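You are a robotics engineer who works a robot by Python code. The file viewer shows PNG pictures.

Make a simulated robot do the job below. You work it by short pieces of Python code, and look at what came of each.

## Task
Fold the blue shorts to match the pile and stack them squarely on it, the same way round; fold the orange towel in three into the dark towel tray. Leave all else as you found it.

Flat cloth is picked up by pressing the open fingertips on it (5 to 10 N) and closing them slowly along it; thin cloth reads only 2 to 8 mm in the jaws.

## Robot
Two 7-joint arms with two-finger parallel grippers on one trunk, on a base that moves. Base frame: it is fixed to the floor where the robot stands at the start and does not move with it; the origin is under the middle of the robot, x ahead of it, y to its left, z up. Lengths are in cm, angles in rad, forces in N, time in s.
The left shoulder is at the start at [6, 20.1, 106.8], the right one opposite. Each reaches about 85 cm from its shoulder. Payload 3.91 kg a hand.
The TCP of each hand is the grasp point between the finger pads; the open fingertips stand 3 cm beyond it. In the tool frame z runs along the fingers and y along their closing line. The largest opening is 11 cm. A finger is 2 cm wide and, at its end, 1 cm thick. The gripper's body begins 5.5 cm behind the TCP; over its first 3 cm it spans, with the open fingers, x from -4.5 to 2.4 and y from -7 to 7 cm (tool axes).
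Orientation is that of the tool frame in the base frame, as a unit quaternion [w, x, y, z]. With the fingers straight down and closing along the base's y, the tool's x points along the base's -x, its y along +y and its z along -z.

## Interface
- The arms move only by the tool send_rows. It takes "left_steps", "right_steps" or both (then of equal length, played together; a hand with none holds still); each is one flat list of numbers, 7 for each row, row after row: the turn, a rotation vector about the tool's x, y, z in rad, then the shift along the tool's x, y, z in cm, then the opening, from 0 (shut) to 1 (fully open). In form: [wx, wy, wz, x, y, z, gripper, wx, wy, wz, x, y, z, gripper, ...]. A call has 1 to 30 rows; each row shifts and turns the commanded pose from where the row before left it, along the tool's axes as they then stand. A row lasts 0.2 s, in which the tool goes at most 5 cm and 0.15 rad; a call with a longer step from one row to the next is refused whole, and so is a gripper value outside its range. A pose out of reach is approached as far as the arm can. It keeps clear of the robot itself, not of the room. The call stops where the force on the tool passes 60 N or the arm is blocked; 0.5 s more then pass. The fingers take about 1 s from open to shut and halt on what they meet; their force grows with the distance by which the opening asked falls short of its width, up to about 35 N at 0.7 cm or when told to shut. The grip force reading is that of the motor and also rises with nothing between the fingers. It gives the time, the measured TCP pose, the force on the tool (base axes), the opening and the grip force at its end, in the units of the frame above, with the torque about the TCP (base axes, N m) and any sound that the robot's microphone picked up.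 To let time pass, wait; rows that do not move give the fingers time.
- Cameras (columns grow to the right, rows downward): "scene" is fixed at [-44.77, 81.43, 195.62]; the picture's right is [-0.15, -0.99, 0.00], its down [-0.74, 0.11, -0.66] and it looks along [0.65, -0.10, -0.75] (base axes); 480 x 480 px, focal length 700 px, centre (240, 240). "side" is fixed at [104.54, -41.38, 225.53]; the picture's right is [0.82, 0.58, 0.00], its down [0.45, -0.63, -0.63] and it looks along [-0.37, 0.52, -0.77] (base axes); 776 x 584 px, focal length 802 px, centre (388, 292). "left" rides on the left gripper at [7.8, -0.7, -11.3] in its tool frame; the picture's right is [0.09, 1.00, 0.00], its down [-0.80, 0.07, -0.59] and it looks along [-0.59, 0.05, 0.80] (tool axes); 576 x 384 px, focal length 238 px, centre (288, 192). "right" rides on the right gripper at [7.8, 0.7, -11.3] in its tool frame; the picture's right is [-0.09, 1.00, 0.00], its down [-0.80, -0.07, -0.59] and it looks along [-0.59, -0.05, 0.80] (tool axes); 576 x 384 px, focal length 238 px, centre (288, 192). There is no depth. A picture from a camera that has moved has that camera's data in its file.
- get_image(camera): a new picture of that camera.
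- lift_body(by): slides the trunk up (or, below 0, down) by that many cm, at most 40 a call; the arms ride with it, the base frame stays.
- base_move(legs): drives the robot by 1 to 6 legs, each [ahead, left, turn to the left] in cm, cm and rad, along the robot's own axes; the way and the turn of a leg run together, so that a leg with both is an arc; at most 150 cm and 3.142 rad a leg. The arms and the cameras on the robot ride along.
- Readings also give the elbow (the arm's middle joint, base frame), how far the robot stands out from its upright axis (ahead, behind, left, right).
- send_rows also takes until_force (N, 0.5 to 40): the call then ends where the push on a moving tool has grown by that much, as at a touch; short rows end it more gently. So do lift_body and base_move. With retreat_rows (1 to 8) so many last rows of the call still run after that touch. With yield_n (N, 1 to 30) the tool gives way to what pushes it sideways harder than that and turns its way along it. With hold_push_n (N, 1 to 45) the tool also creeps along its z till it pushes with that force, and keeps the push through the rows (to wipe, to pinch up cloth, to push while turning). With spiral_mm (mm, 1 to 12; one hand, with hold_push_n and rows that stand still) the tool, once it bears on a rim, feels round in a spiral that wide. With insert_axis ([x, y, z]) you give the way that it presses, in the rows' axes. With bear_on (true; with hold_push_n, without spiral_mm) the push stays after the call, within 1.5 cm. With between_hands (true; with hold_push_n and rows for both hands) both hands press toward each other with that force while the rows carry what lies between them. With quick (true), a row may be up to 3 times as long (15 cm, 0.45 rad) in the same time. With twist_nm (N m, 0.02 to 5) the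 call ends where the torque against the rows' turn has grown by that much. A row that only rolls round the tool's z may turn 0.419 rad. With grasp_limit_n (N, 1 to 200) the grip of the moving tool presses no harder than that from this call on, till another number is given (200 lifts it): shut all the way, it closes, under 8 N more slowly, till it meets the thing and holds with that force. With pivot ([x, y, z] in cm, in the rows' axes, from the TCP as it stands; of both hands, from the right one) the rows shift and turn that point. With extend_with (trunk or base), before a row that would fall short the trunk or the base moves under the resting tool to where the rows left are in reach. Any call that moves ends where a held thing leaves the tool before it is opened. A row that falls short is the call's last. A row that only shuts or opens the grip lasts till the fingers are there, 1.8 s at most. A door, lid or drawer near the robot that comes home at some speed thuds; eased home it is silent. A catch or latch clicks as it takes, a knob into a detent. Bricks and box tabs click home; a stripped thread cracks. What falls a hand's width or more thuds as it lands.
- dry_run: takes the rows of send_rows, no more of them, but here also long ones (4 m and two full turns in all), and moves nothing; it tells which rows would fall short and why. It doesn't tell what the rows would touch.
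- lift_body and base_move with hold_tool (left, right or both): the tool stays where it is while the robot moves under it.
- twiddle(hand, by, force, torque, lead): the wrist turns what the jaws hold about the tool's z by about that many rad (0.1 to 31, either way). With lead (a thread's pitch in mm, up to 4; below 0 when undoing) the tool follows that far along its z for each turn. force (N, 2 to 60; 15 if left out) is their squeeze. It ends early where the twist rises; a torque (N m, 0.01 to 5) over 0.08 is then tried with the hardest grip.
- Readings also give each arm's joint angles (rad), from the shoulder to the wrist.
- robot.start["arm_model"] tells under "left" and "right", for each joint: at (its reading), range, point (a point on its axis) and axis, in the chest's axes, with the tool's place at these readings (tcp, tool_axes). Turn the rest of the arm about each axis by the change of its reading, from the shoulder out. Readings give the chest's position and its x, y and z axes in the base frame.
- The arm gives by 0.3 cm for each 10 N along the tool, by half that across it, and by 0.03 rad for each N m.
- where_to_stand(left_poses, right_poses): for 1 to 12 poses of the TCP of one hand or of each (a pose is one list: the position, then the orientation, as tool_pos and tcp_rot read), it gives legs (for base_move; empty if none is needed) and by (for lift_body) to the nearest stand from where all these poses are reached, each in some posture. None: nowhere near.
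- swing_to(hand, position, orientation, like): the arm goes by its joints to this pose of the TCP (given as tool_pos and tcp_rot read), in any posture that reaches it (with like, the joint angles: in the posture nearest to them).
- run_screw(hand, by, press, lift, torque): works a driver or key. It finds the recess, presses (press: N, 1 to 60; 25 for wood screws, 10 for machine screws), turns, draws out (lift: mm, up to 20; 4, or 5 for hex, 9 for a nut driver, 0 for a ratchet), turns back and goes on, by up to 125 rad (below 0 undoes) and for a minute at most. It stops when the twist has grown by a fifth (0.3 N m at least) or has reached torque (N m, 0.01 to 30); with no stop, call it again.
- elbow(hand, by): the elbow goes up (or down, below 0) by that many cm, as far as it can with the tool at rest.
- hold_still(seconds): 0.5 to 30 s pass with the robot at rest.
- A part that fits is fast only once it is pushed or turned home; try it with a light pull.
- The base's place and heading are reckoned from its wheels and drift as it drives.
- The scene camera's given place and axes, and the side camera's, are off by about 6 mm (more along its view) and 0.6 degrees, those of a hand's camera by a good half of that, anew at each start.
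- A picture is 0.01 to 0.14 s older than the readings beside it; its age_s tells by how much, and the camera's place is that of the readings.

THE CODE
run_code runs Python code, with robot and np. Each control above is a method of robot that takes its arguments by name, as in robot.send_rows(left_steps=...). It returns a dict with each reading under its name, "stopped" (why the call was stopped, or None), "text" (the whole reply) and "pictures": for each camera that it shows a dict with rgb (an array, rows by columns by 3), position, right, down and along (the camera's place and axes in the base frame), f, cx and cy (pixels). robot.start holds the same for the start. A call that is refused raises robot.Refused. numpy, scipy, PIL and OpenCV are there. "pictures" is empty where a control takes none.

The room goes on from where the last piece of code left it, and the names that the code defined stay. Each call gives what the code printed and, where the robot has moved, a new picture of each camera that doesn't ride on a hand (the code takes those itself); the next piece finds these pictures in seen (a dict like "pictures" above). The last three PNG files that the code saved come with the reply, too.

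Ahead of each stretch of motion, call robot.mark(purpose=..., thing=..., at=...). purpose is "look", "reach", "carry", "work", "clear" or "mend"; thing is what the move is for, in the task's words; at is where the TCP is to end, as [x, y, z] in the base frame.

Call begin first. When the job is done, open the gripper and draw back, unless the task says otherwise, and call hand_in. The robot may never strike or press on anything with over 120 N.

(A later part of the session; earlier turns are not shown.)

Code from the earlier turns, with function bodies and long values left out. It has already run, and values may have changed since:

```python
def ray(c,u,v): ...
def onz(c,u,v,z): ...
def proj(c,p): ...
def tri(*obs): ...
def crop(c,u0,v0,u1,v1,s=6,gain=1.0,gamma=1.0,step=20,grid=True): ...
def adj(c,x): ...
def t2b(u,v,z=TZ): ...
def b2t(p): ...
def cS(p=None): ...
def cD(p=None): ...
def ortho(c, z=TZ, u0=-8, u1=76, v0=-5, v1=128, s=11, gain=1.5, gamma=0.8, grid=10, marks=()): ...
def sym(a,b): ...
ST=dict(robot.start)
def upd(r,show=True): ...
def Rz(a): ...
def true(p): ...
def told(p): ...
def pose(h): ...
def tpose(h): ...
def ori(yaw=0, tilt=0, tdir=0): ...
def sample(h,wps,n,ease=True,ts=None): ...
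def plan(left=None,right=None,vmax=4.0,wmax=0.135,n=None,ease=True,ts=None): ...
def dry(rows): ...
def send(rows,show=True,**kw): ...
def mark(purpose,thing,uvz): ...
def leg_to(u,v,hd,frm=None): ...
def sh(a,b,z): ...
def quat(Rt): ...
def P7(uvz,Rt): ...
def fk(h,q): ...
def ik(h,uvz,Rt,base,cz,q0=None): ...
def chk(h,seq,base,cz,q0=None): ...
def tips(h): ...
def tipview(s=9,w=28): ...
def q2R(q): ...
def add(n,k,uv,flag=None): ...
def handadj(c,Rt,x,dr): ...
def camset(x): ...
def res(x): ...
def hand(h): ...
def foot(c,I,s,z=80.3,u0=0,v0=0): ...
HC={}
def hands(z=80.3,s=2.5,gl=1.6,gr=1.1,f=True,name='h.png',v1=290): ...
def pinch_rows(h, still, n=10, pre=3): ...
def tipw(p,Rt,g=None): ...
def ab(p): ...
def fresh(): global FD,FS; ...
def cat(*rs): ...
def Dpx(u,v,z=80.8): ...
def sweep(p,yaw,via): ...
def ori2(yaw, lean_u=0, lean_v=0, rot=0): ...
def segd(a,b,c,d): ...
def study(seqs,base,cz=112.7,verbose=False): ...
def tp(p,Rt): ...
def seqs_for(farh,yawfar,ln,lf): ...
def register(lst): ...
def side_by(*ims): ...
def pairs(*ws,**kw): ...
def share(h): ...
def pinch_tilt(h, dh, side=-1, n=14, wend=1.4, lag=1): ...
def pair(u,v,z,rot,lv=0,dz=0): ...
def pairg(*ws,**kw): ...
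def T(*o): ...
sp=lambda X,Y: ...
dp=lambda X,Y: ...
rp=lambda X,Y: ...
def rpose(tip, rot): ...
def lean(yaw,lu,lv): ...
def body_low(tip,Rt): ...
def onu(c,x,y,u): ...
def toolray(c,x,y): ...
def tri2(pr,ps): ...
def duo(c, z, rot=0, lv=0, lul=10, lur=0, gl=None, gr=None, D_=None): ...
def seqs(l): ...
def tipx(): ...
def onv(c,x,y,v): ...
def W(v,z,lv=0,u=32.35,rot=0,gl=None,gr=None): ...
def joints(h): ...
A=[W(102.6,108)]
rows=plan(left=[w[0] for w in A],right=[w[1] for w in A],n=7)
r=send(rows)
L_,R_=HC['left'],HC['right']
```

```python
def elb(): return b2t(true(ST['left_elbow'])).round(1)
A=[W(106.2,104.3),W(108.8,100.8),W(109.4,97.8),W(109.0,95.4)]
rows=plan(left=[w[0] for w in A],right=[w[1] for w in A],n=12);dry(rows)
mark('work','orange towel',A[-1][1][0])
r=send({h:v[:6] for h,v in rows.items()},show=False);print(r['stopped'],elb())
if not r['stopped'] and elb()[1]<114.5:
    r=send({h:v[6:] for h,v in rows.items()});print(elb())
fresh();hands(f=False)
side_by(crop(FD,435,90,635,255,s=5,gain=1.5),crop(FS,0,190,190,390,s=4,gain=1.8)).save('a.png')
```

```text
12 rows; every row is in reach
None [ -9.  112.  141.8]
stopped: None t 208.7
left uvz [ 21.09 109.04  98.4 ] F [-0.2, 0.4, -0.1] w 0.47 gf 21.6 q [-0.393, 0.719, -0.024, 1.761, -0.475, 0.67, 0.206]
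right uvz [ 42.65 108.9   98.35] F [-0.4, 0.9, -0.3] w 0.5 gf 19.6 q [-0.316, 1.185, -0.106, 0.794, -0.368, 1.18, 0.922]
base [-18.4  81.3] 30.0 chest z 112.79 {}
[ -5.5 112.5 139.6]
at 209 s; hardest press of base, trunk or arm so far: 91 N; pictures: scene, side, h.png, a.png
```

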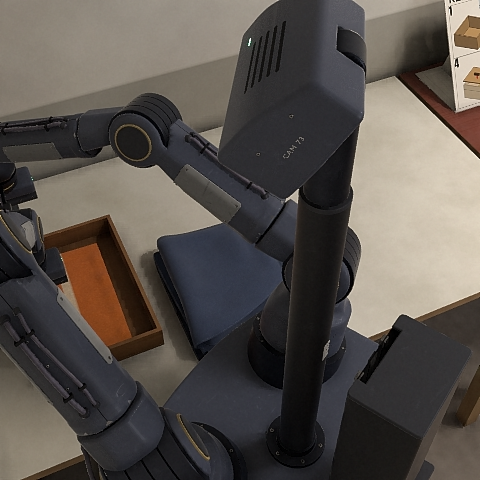

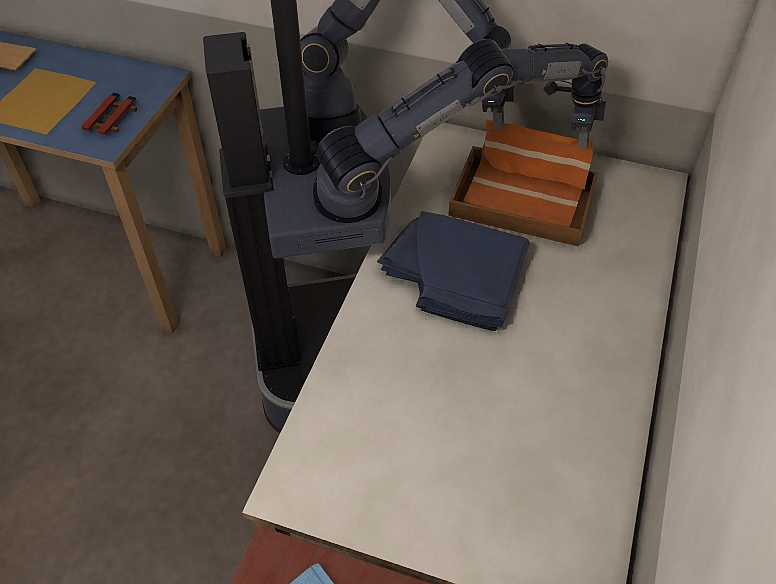

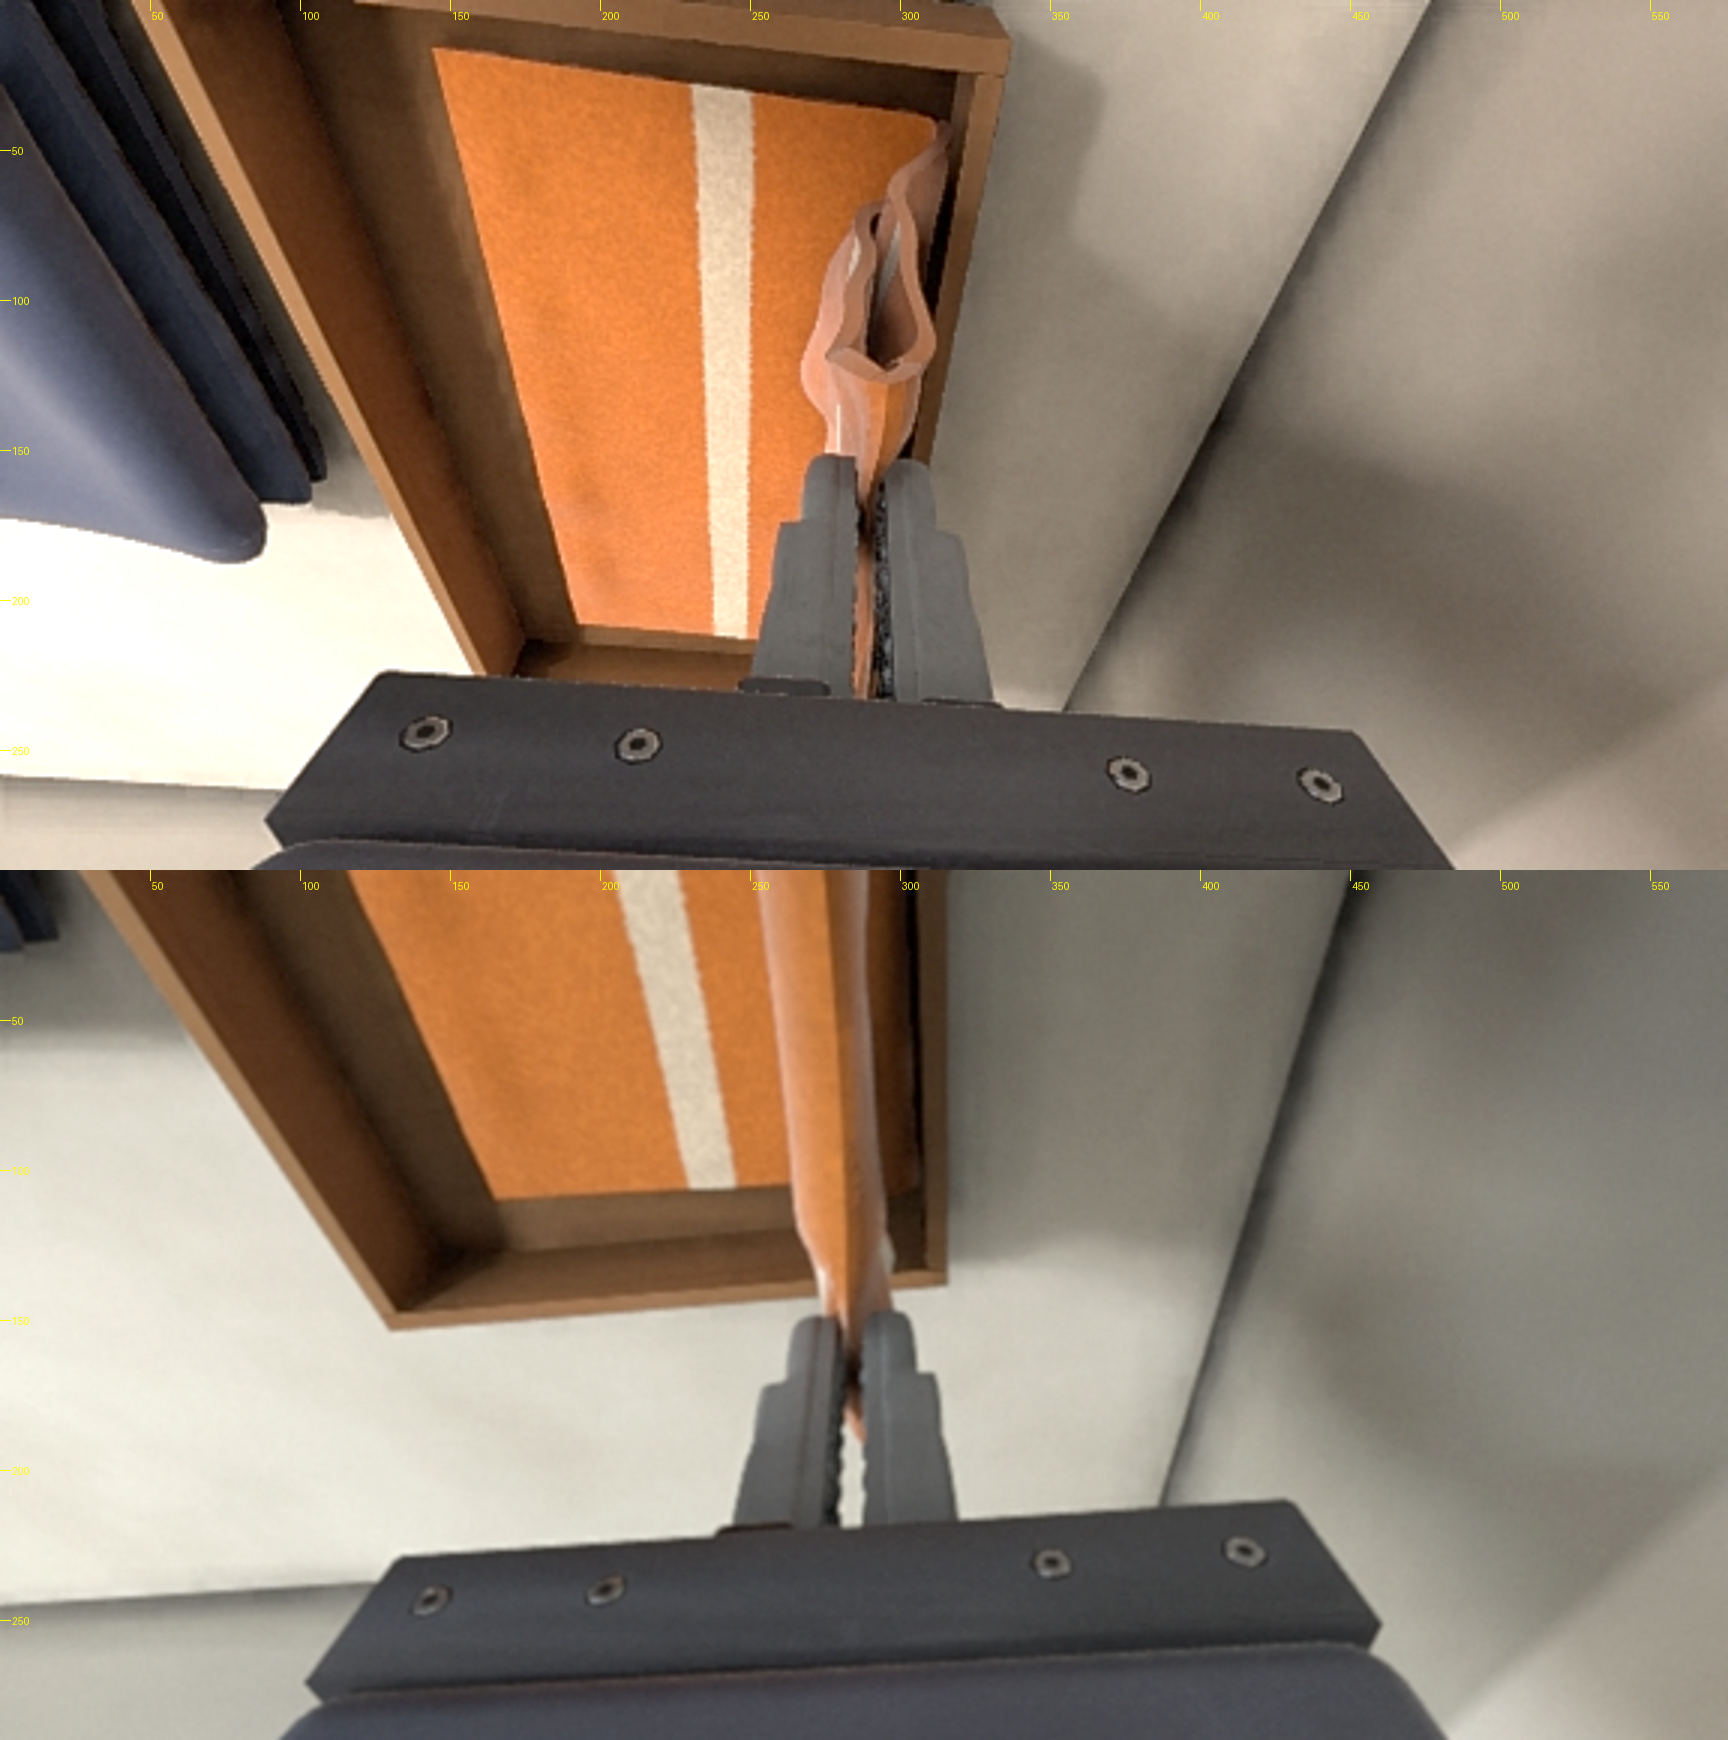

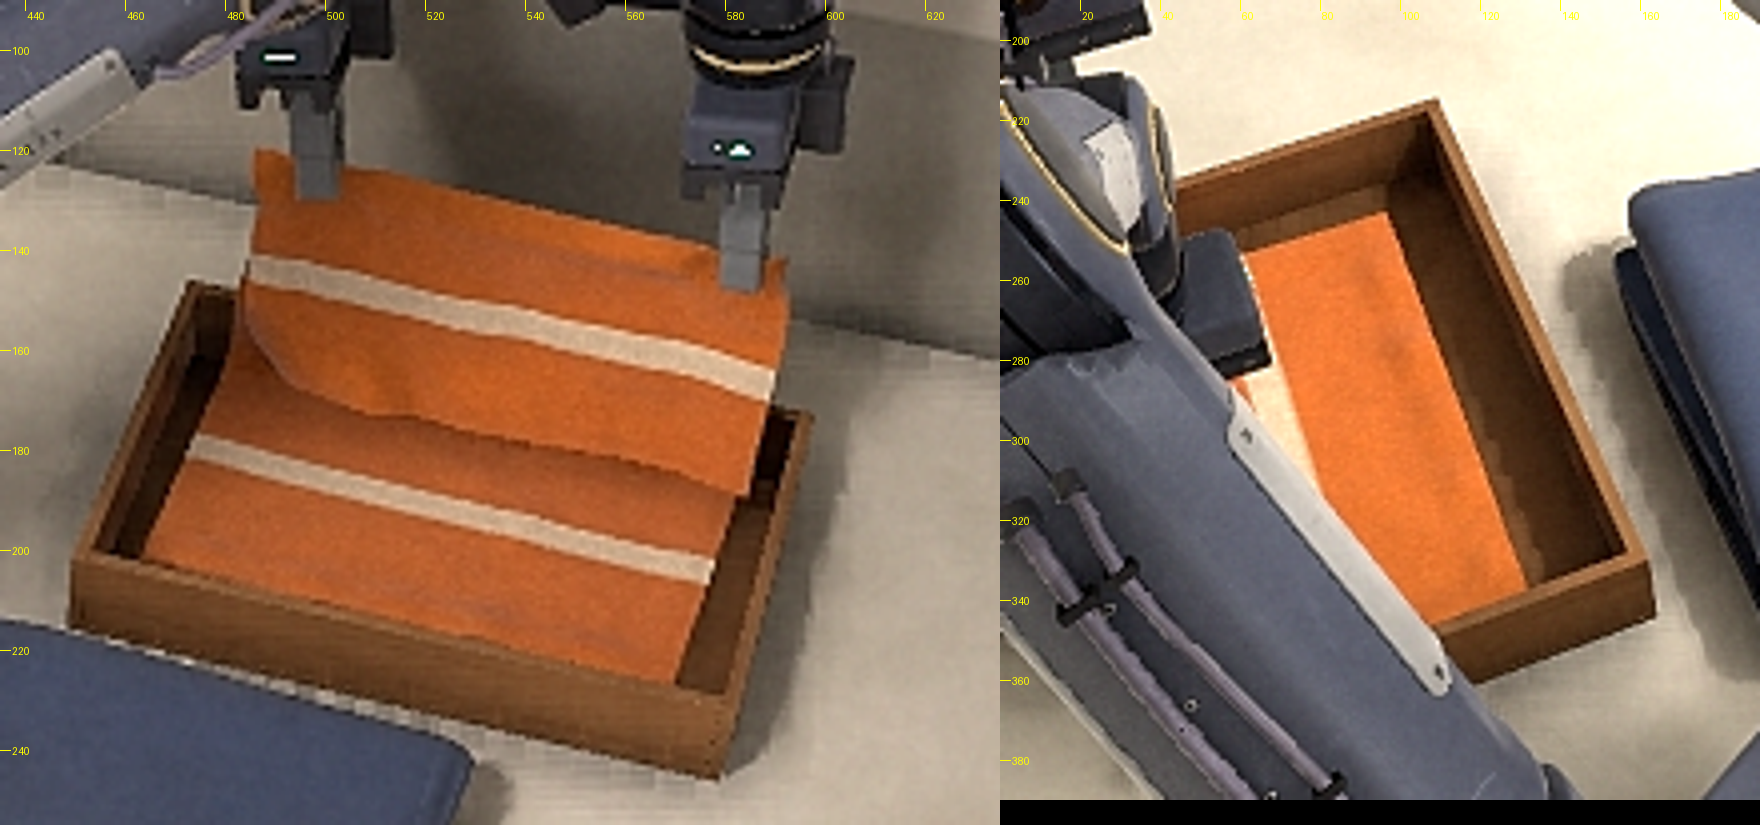

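```python
L_,R_=HC['left'],HC['right']
print('far flap corner',onu(FD,584.5,189,46.2),onu(FD,584.5,189,45.8),onv(FD,584.5,189,108))
for p in[(545,181),(510,173),(493,168)]: print(p,onv(FD,*p,108),onv(FD,*p,107))
print('bulge',T((L_,267,122),(FD,511,173)))
for uv in[(144.5,16),(192.5,208),(240.5,29),(243,212),(312,39)]: print(uv,b2t(onz(L_,*uv,81.1)).round(1))
print('far',T((L_,192.5,208),(R_,165,110)),T((L_,243,212),(R_,237.5,106.5)))
Bk=[W(106.3,93.4,0,32.2),W(102.3,90.3,6,32.0),W(98.8,86.8,15,31.85),W(96.2,83.7,24,31.8)]
for w in Bk[-2:]:
    for s in w:
        tip=s[0]+3*s[1][:,2];print(tip.round(1),[(tip+s[1]@[x,-7,-8.5]).round(1) for x in(-4.5,2.4)],(tip+s[1]@[10.5,0,-13.5]).round(1))
rows=plan(left=[w[0] for w in Bk],right=[w[1] for w in Bk],n=18);dry(rows)
```

```text
far flap corner [ 46.2 131.8  60.9] [ 45.8 167.6  29. ] [ 46.5 108.   82.2]
(545, 181) [ 36.2 108.   82. ] [ 36.2 107.   82.9]
(510, 173) [ 26.8 108.   82.1] [ 26.9 107.   83. ]
(493, 168) [ 22.1 108.   82.5] [ 22.3 107.   83.4]
bulge (array([ 26.7, 106.9,  82.6]), [(np.float64(2.0), np.float64(4.3)), (np.float64(-1.9), np.float64(0.9))])
(144.5, 16) [17.3 95.  81.1]
(192.5, 208) [45.1 93.9 81.1]
(240.5, 29) [ 17.5 103.8  81.1]
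(243, 212) [ 45.3 102.8  81.1]
(312, 39) [ 17.7 110.7  81.1]
far (array([45.2, 93.9, 81. ]), [(np.float64(0.4), np.float64(-0.2)), (np.float64(-0.6), np.float64(0.2))]) (array([ 45.7, 102.8,  80.8]), [(np.float64(0.5), np.float64(-0.1)), (np.float64(-0.6), np.float64(0.2))])
[21.1 98.8 86.8] [array([24.1, 89.7, 93.8]), array([17.3, 90. , 92.7])] [ 8.4 95.8 97.9]
[42.6 98.8 86.8] [array([45.8, 89.7, 93.7]), array([39. , 89.9, 92.8])] [30.3 95.7 98.3]
[21.1 96.2 83.7] [array([24. , 86.1, 89.2]), array([17.2, 86.6, 88.1])] [ 8.4 91.5 94.2]
[42.5 96.2 83.7] [array([45.8, 86.1, 89.1]), array([39. , 86.5, 88.2])] [30.2 91.4 94.6]
18 rows; every row is in reach
at 210 s; hardest press of base, trunk or arm so far: 91 N; pictures: scene, side
```

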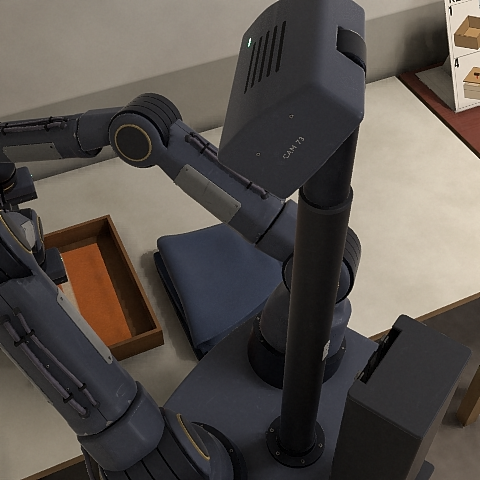

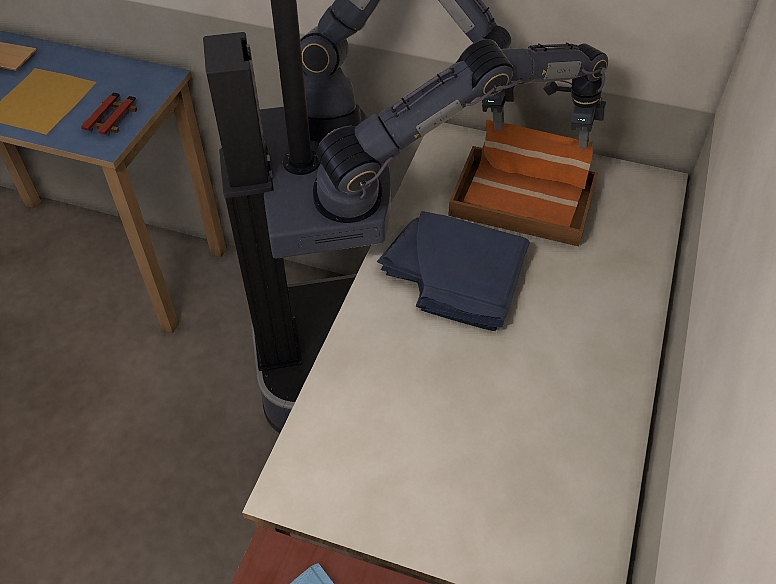

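```python
Bk=[W(109.4,94.45,0,32.3),W(106.6,93.9,0,32.2),W(104,92.3,2,32.1),W(101.6,90,6,32.0)]
rows=plan(left=[w[0] for w in Bk],right=[w[1] for w in Bk],n=11,ts=[0.14,0.42,0.7,1])
mark('work','orange towel',W(96.2,83.7,24,31.8)[1][0])
r=send(rows);print(elb())
fresh();hands(f=False)
side_by(crop(FD,435,90,635,255,s=5,gain=1.5),crop(FS,0,190,190,390,s=4,gain=1.8)).save('a.png')
```

```text
stopped: None t 212.3
left uvz [ 20.76 101.26  92.86] F [-0.1, 0.1, 0.0] w 0.47 gf 21.1 q [-0.696, 0.906, -0.176, 1.822, -0.572, 0.504, 0.525]
right uvz [ 42.36 101.33  93.01] F [-0.5, 0.7, 0.3] w 0.5 gf 20.1 q [-0.182, 1.023, -0.101, 1.225, -0.363, 0.796, 0.878]
base [-18.4  81.3] 30.0 chest z 112.79 {}
[ -0.8 104.2 138.2]
at 212 s; hardest press of base, trunk or arm so far: 91 N; pictures: scene, side, h.png, a.png
```

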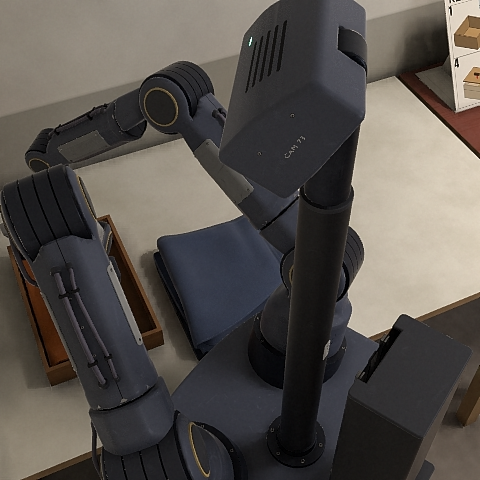

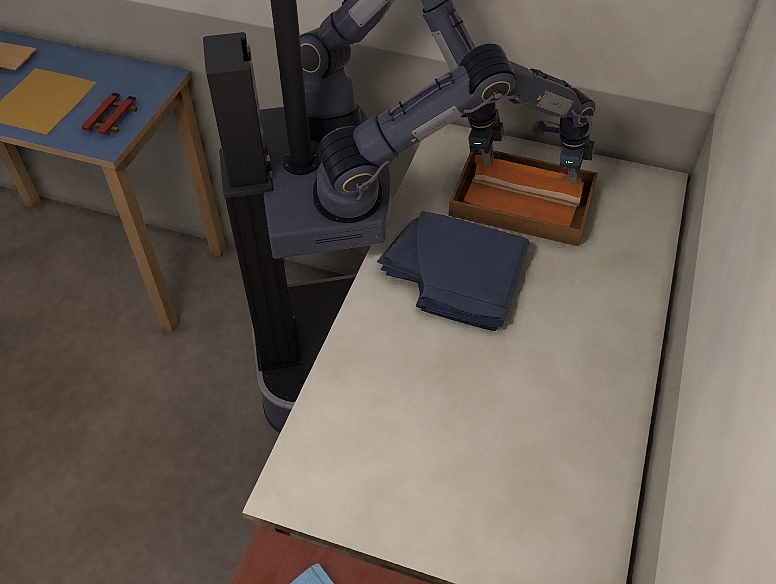

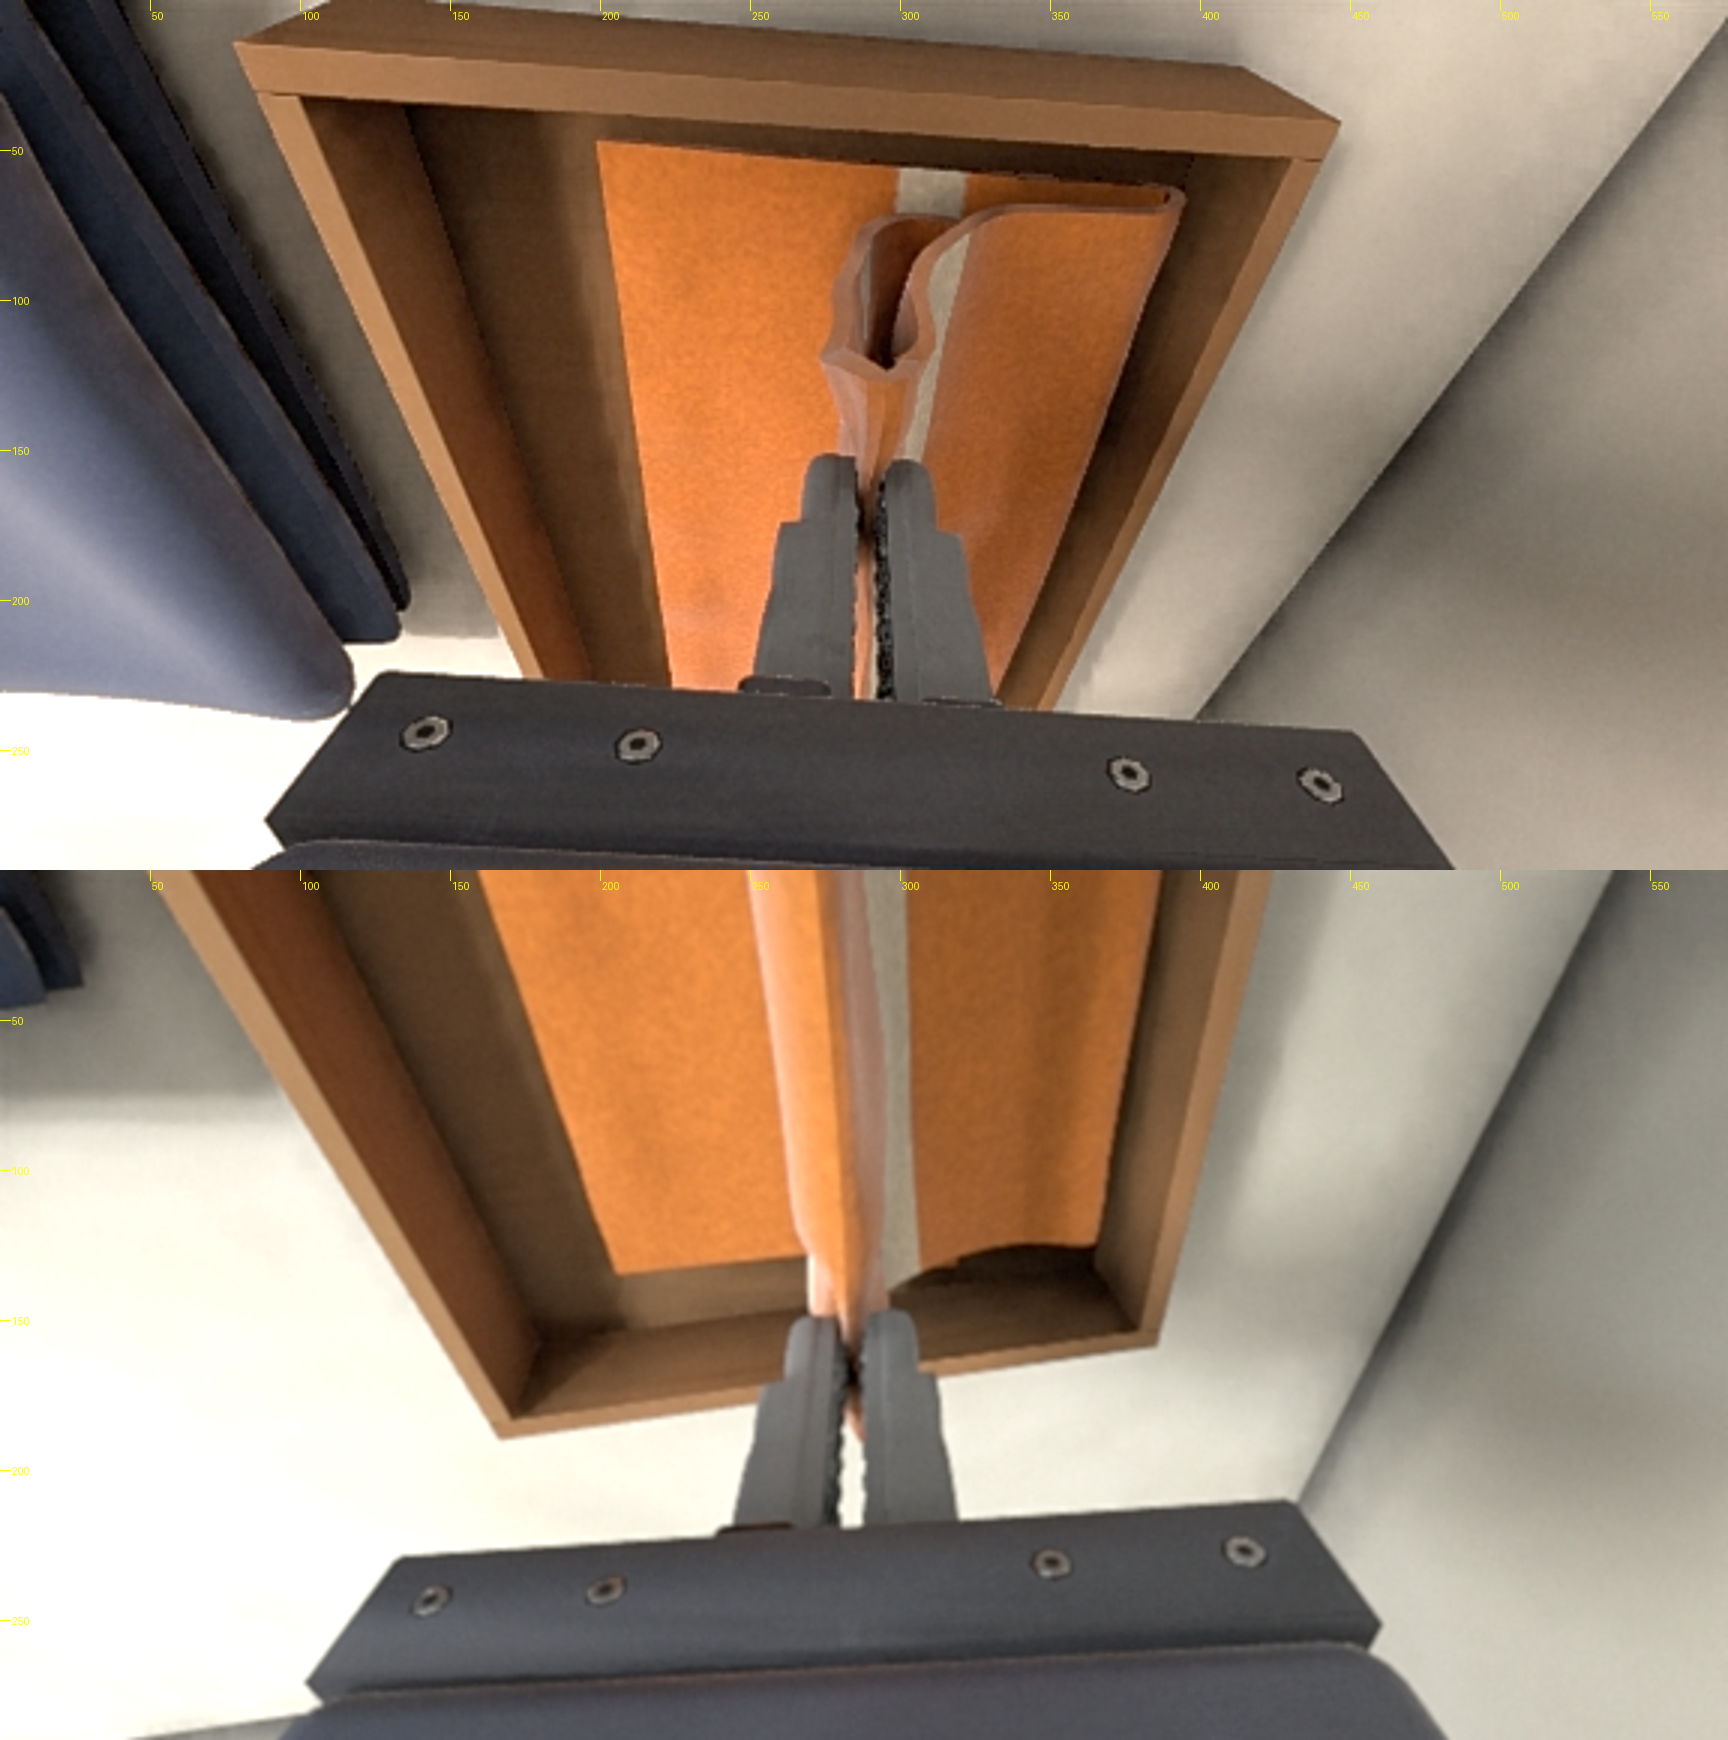

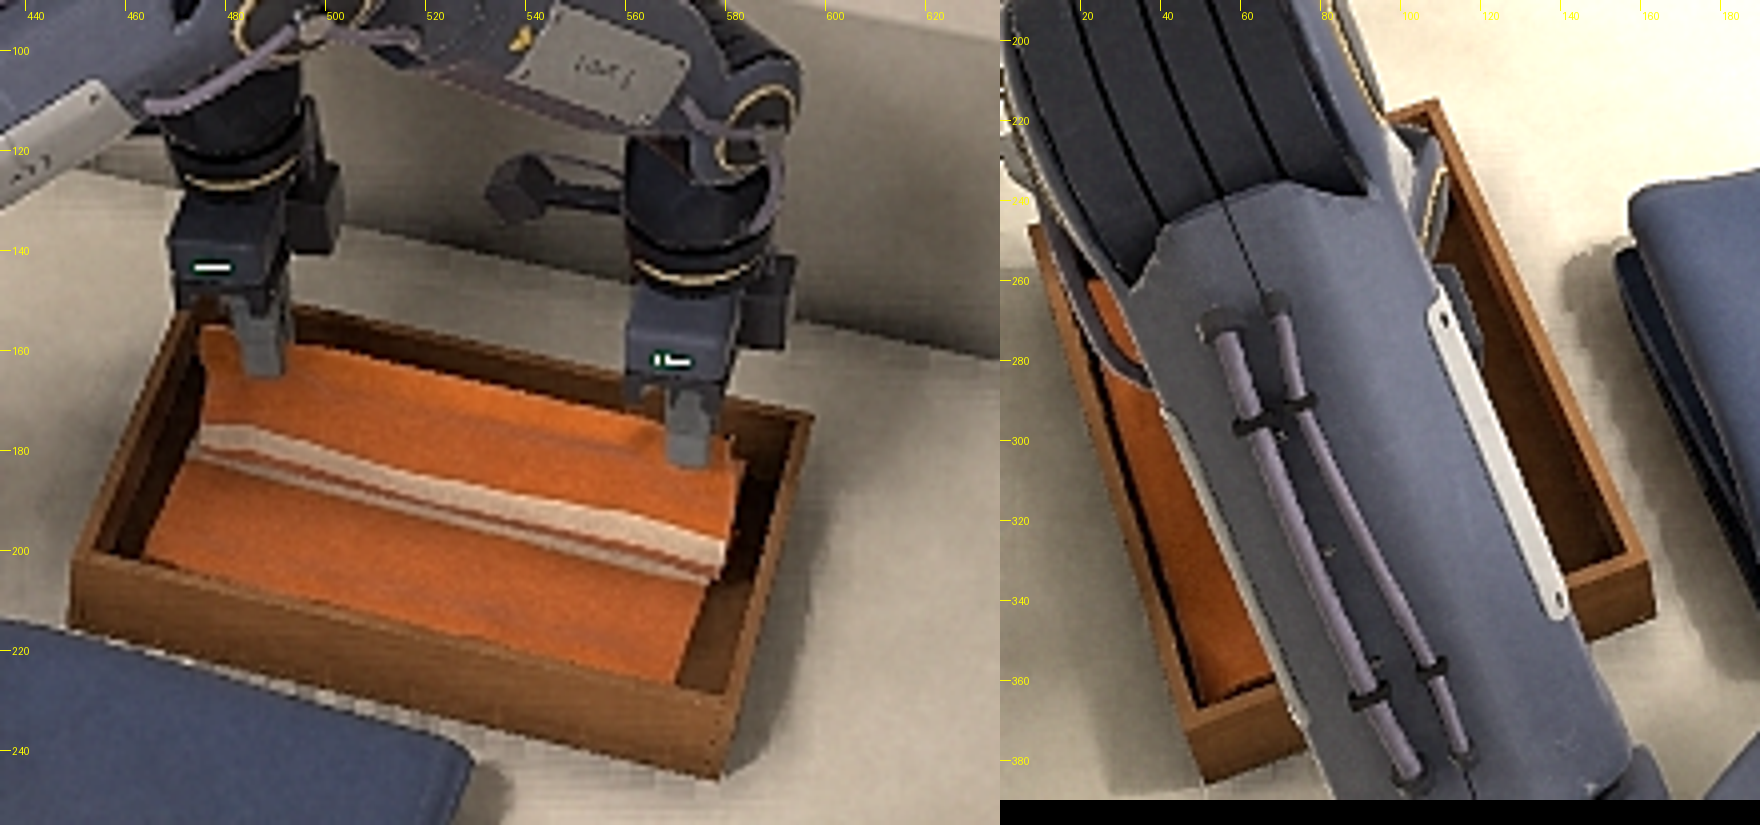

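```python
L_,R_=HC['left'],HC['right']
side_by(crop(L_,265,45,405,130,s=8,gain=1.7,step=10),crop(R_,260,105,380,160,s=7,gain=1.7,step=10)).save('a.png')
crop(FD,545,165,605,225,s=12,gain=1.7,step=10).save('b.png')
for z in(81.4,82,83): print(z,b2t(onz(R_,319,131,z)).round(1),b2t(onz(L_,318,72,z)).round(1))
print('fold near',b2t(onz(L_,395,66,81.8)).round(1),'far',b2t(onz(R_,366,125,81.8)).round(1))
```

```text
81.4 [ 46.3 105.8  81.4] [ 18.6 104.5  81.4]
82 [ 46.  105.7  82. ] [ 18.4 104.4  82. ]
83 [ 45.4 105.5  83. ] [ 18.  104.1  83. ]
fold near [ 17.7 110.9  81.8] far [ 46.2 110.7  81.8]
at 212 s; hardest press of base, trunk or arm so far: 91 N; pictures: a.png, b.png
```

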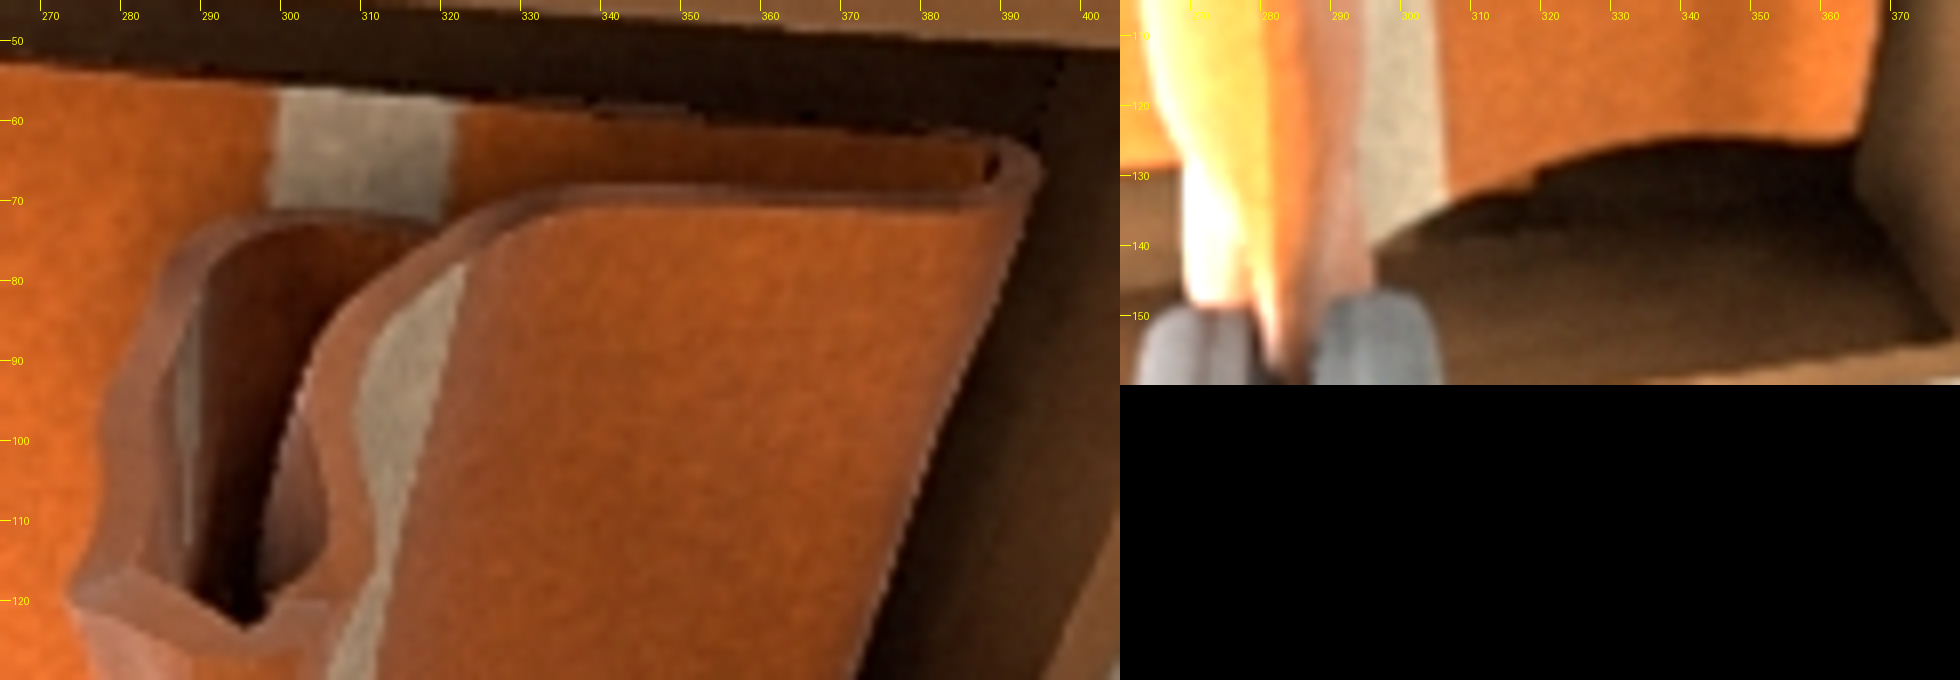

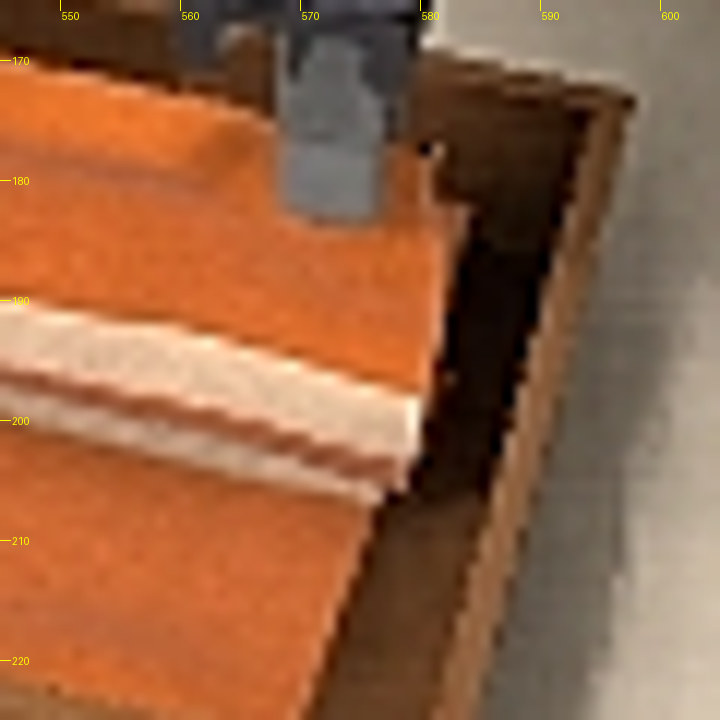

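```python
Bk=[W(105.5,93.8,18,32.0),W(108.8,94.7,33,32.0)]
rows=plan(left=[w[0] for w in Bk],right=[w[1] for w in Bk],n=10);dry(rows)
mark('mend','orange towel',Bk[-1][1][0])
r=send(rows);print(elb())
fresh();hands(f=False)
side_by(crop(FD,435,90,635,255,s=5,gain=1.5),crop(FS,0,190,190,390,s=4,gain=1.8)).save('a.png')
```

```text
10 rows; every row is in reach
stopped: None t 215.0
left uvz [ 20.73 107.15  97.2 ] F [0.6, -0.9, 0.0] w 0.47 gf 20.9 q [-0.993, 0.967, -0.466, 1.803, -0.798, 0.712, 0.731]
right uvz [ 42.24 107.14  97.09] F [-0.5, 0.1, -0.3] w 0.49 gf 19.1 q [0.017, 0.948, 0.185, 1.33, -0.188, 0.466, 0.698]
base [-18.4  81.3] 30.0 chest z 112.79 {}
[ -2.2  95.9 138.8]
at 215 s; hardest press of base, trunk or arm so far: 91 N; pictures: scene, side, h.png, a.png
```

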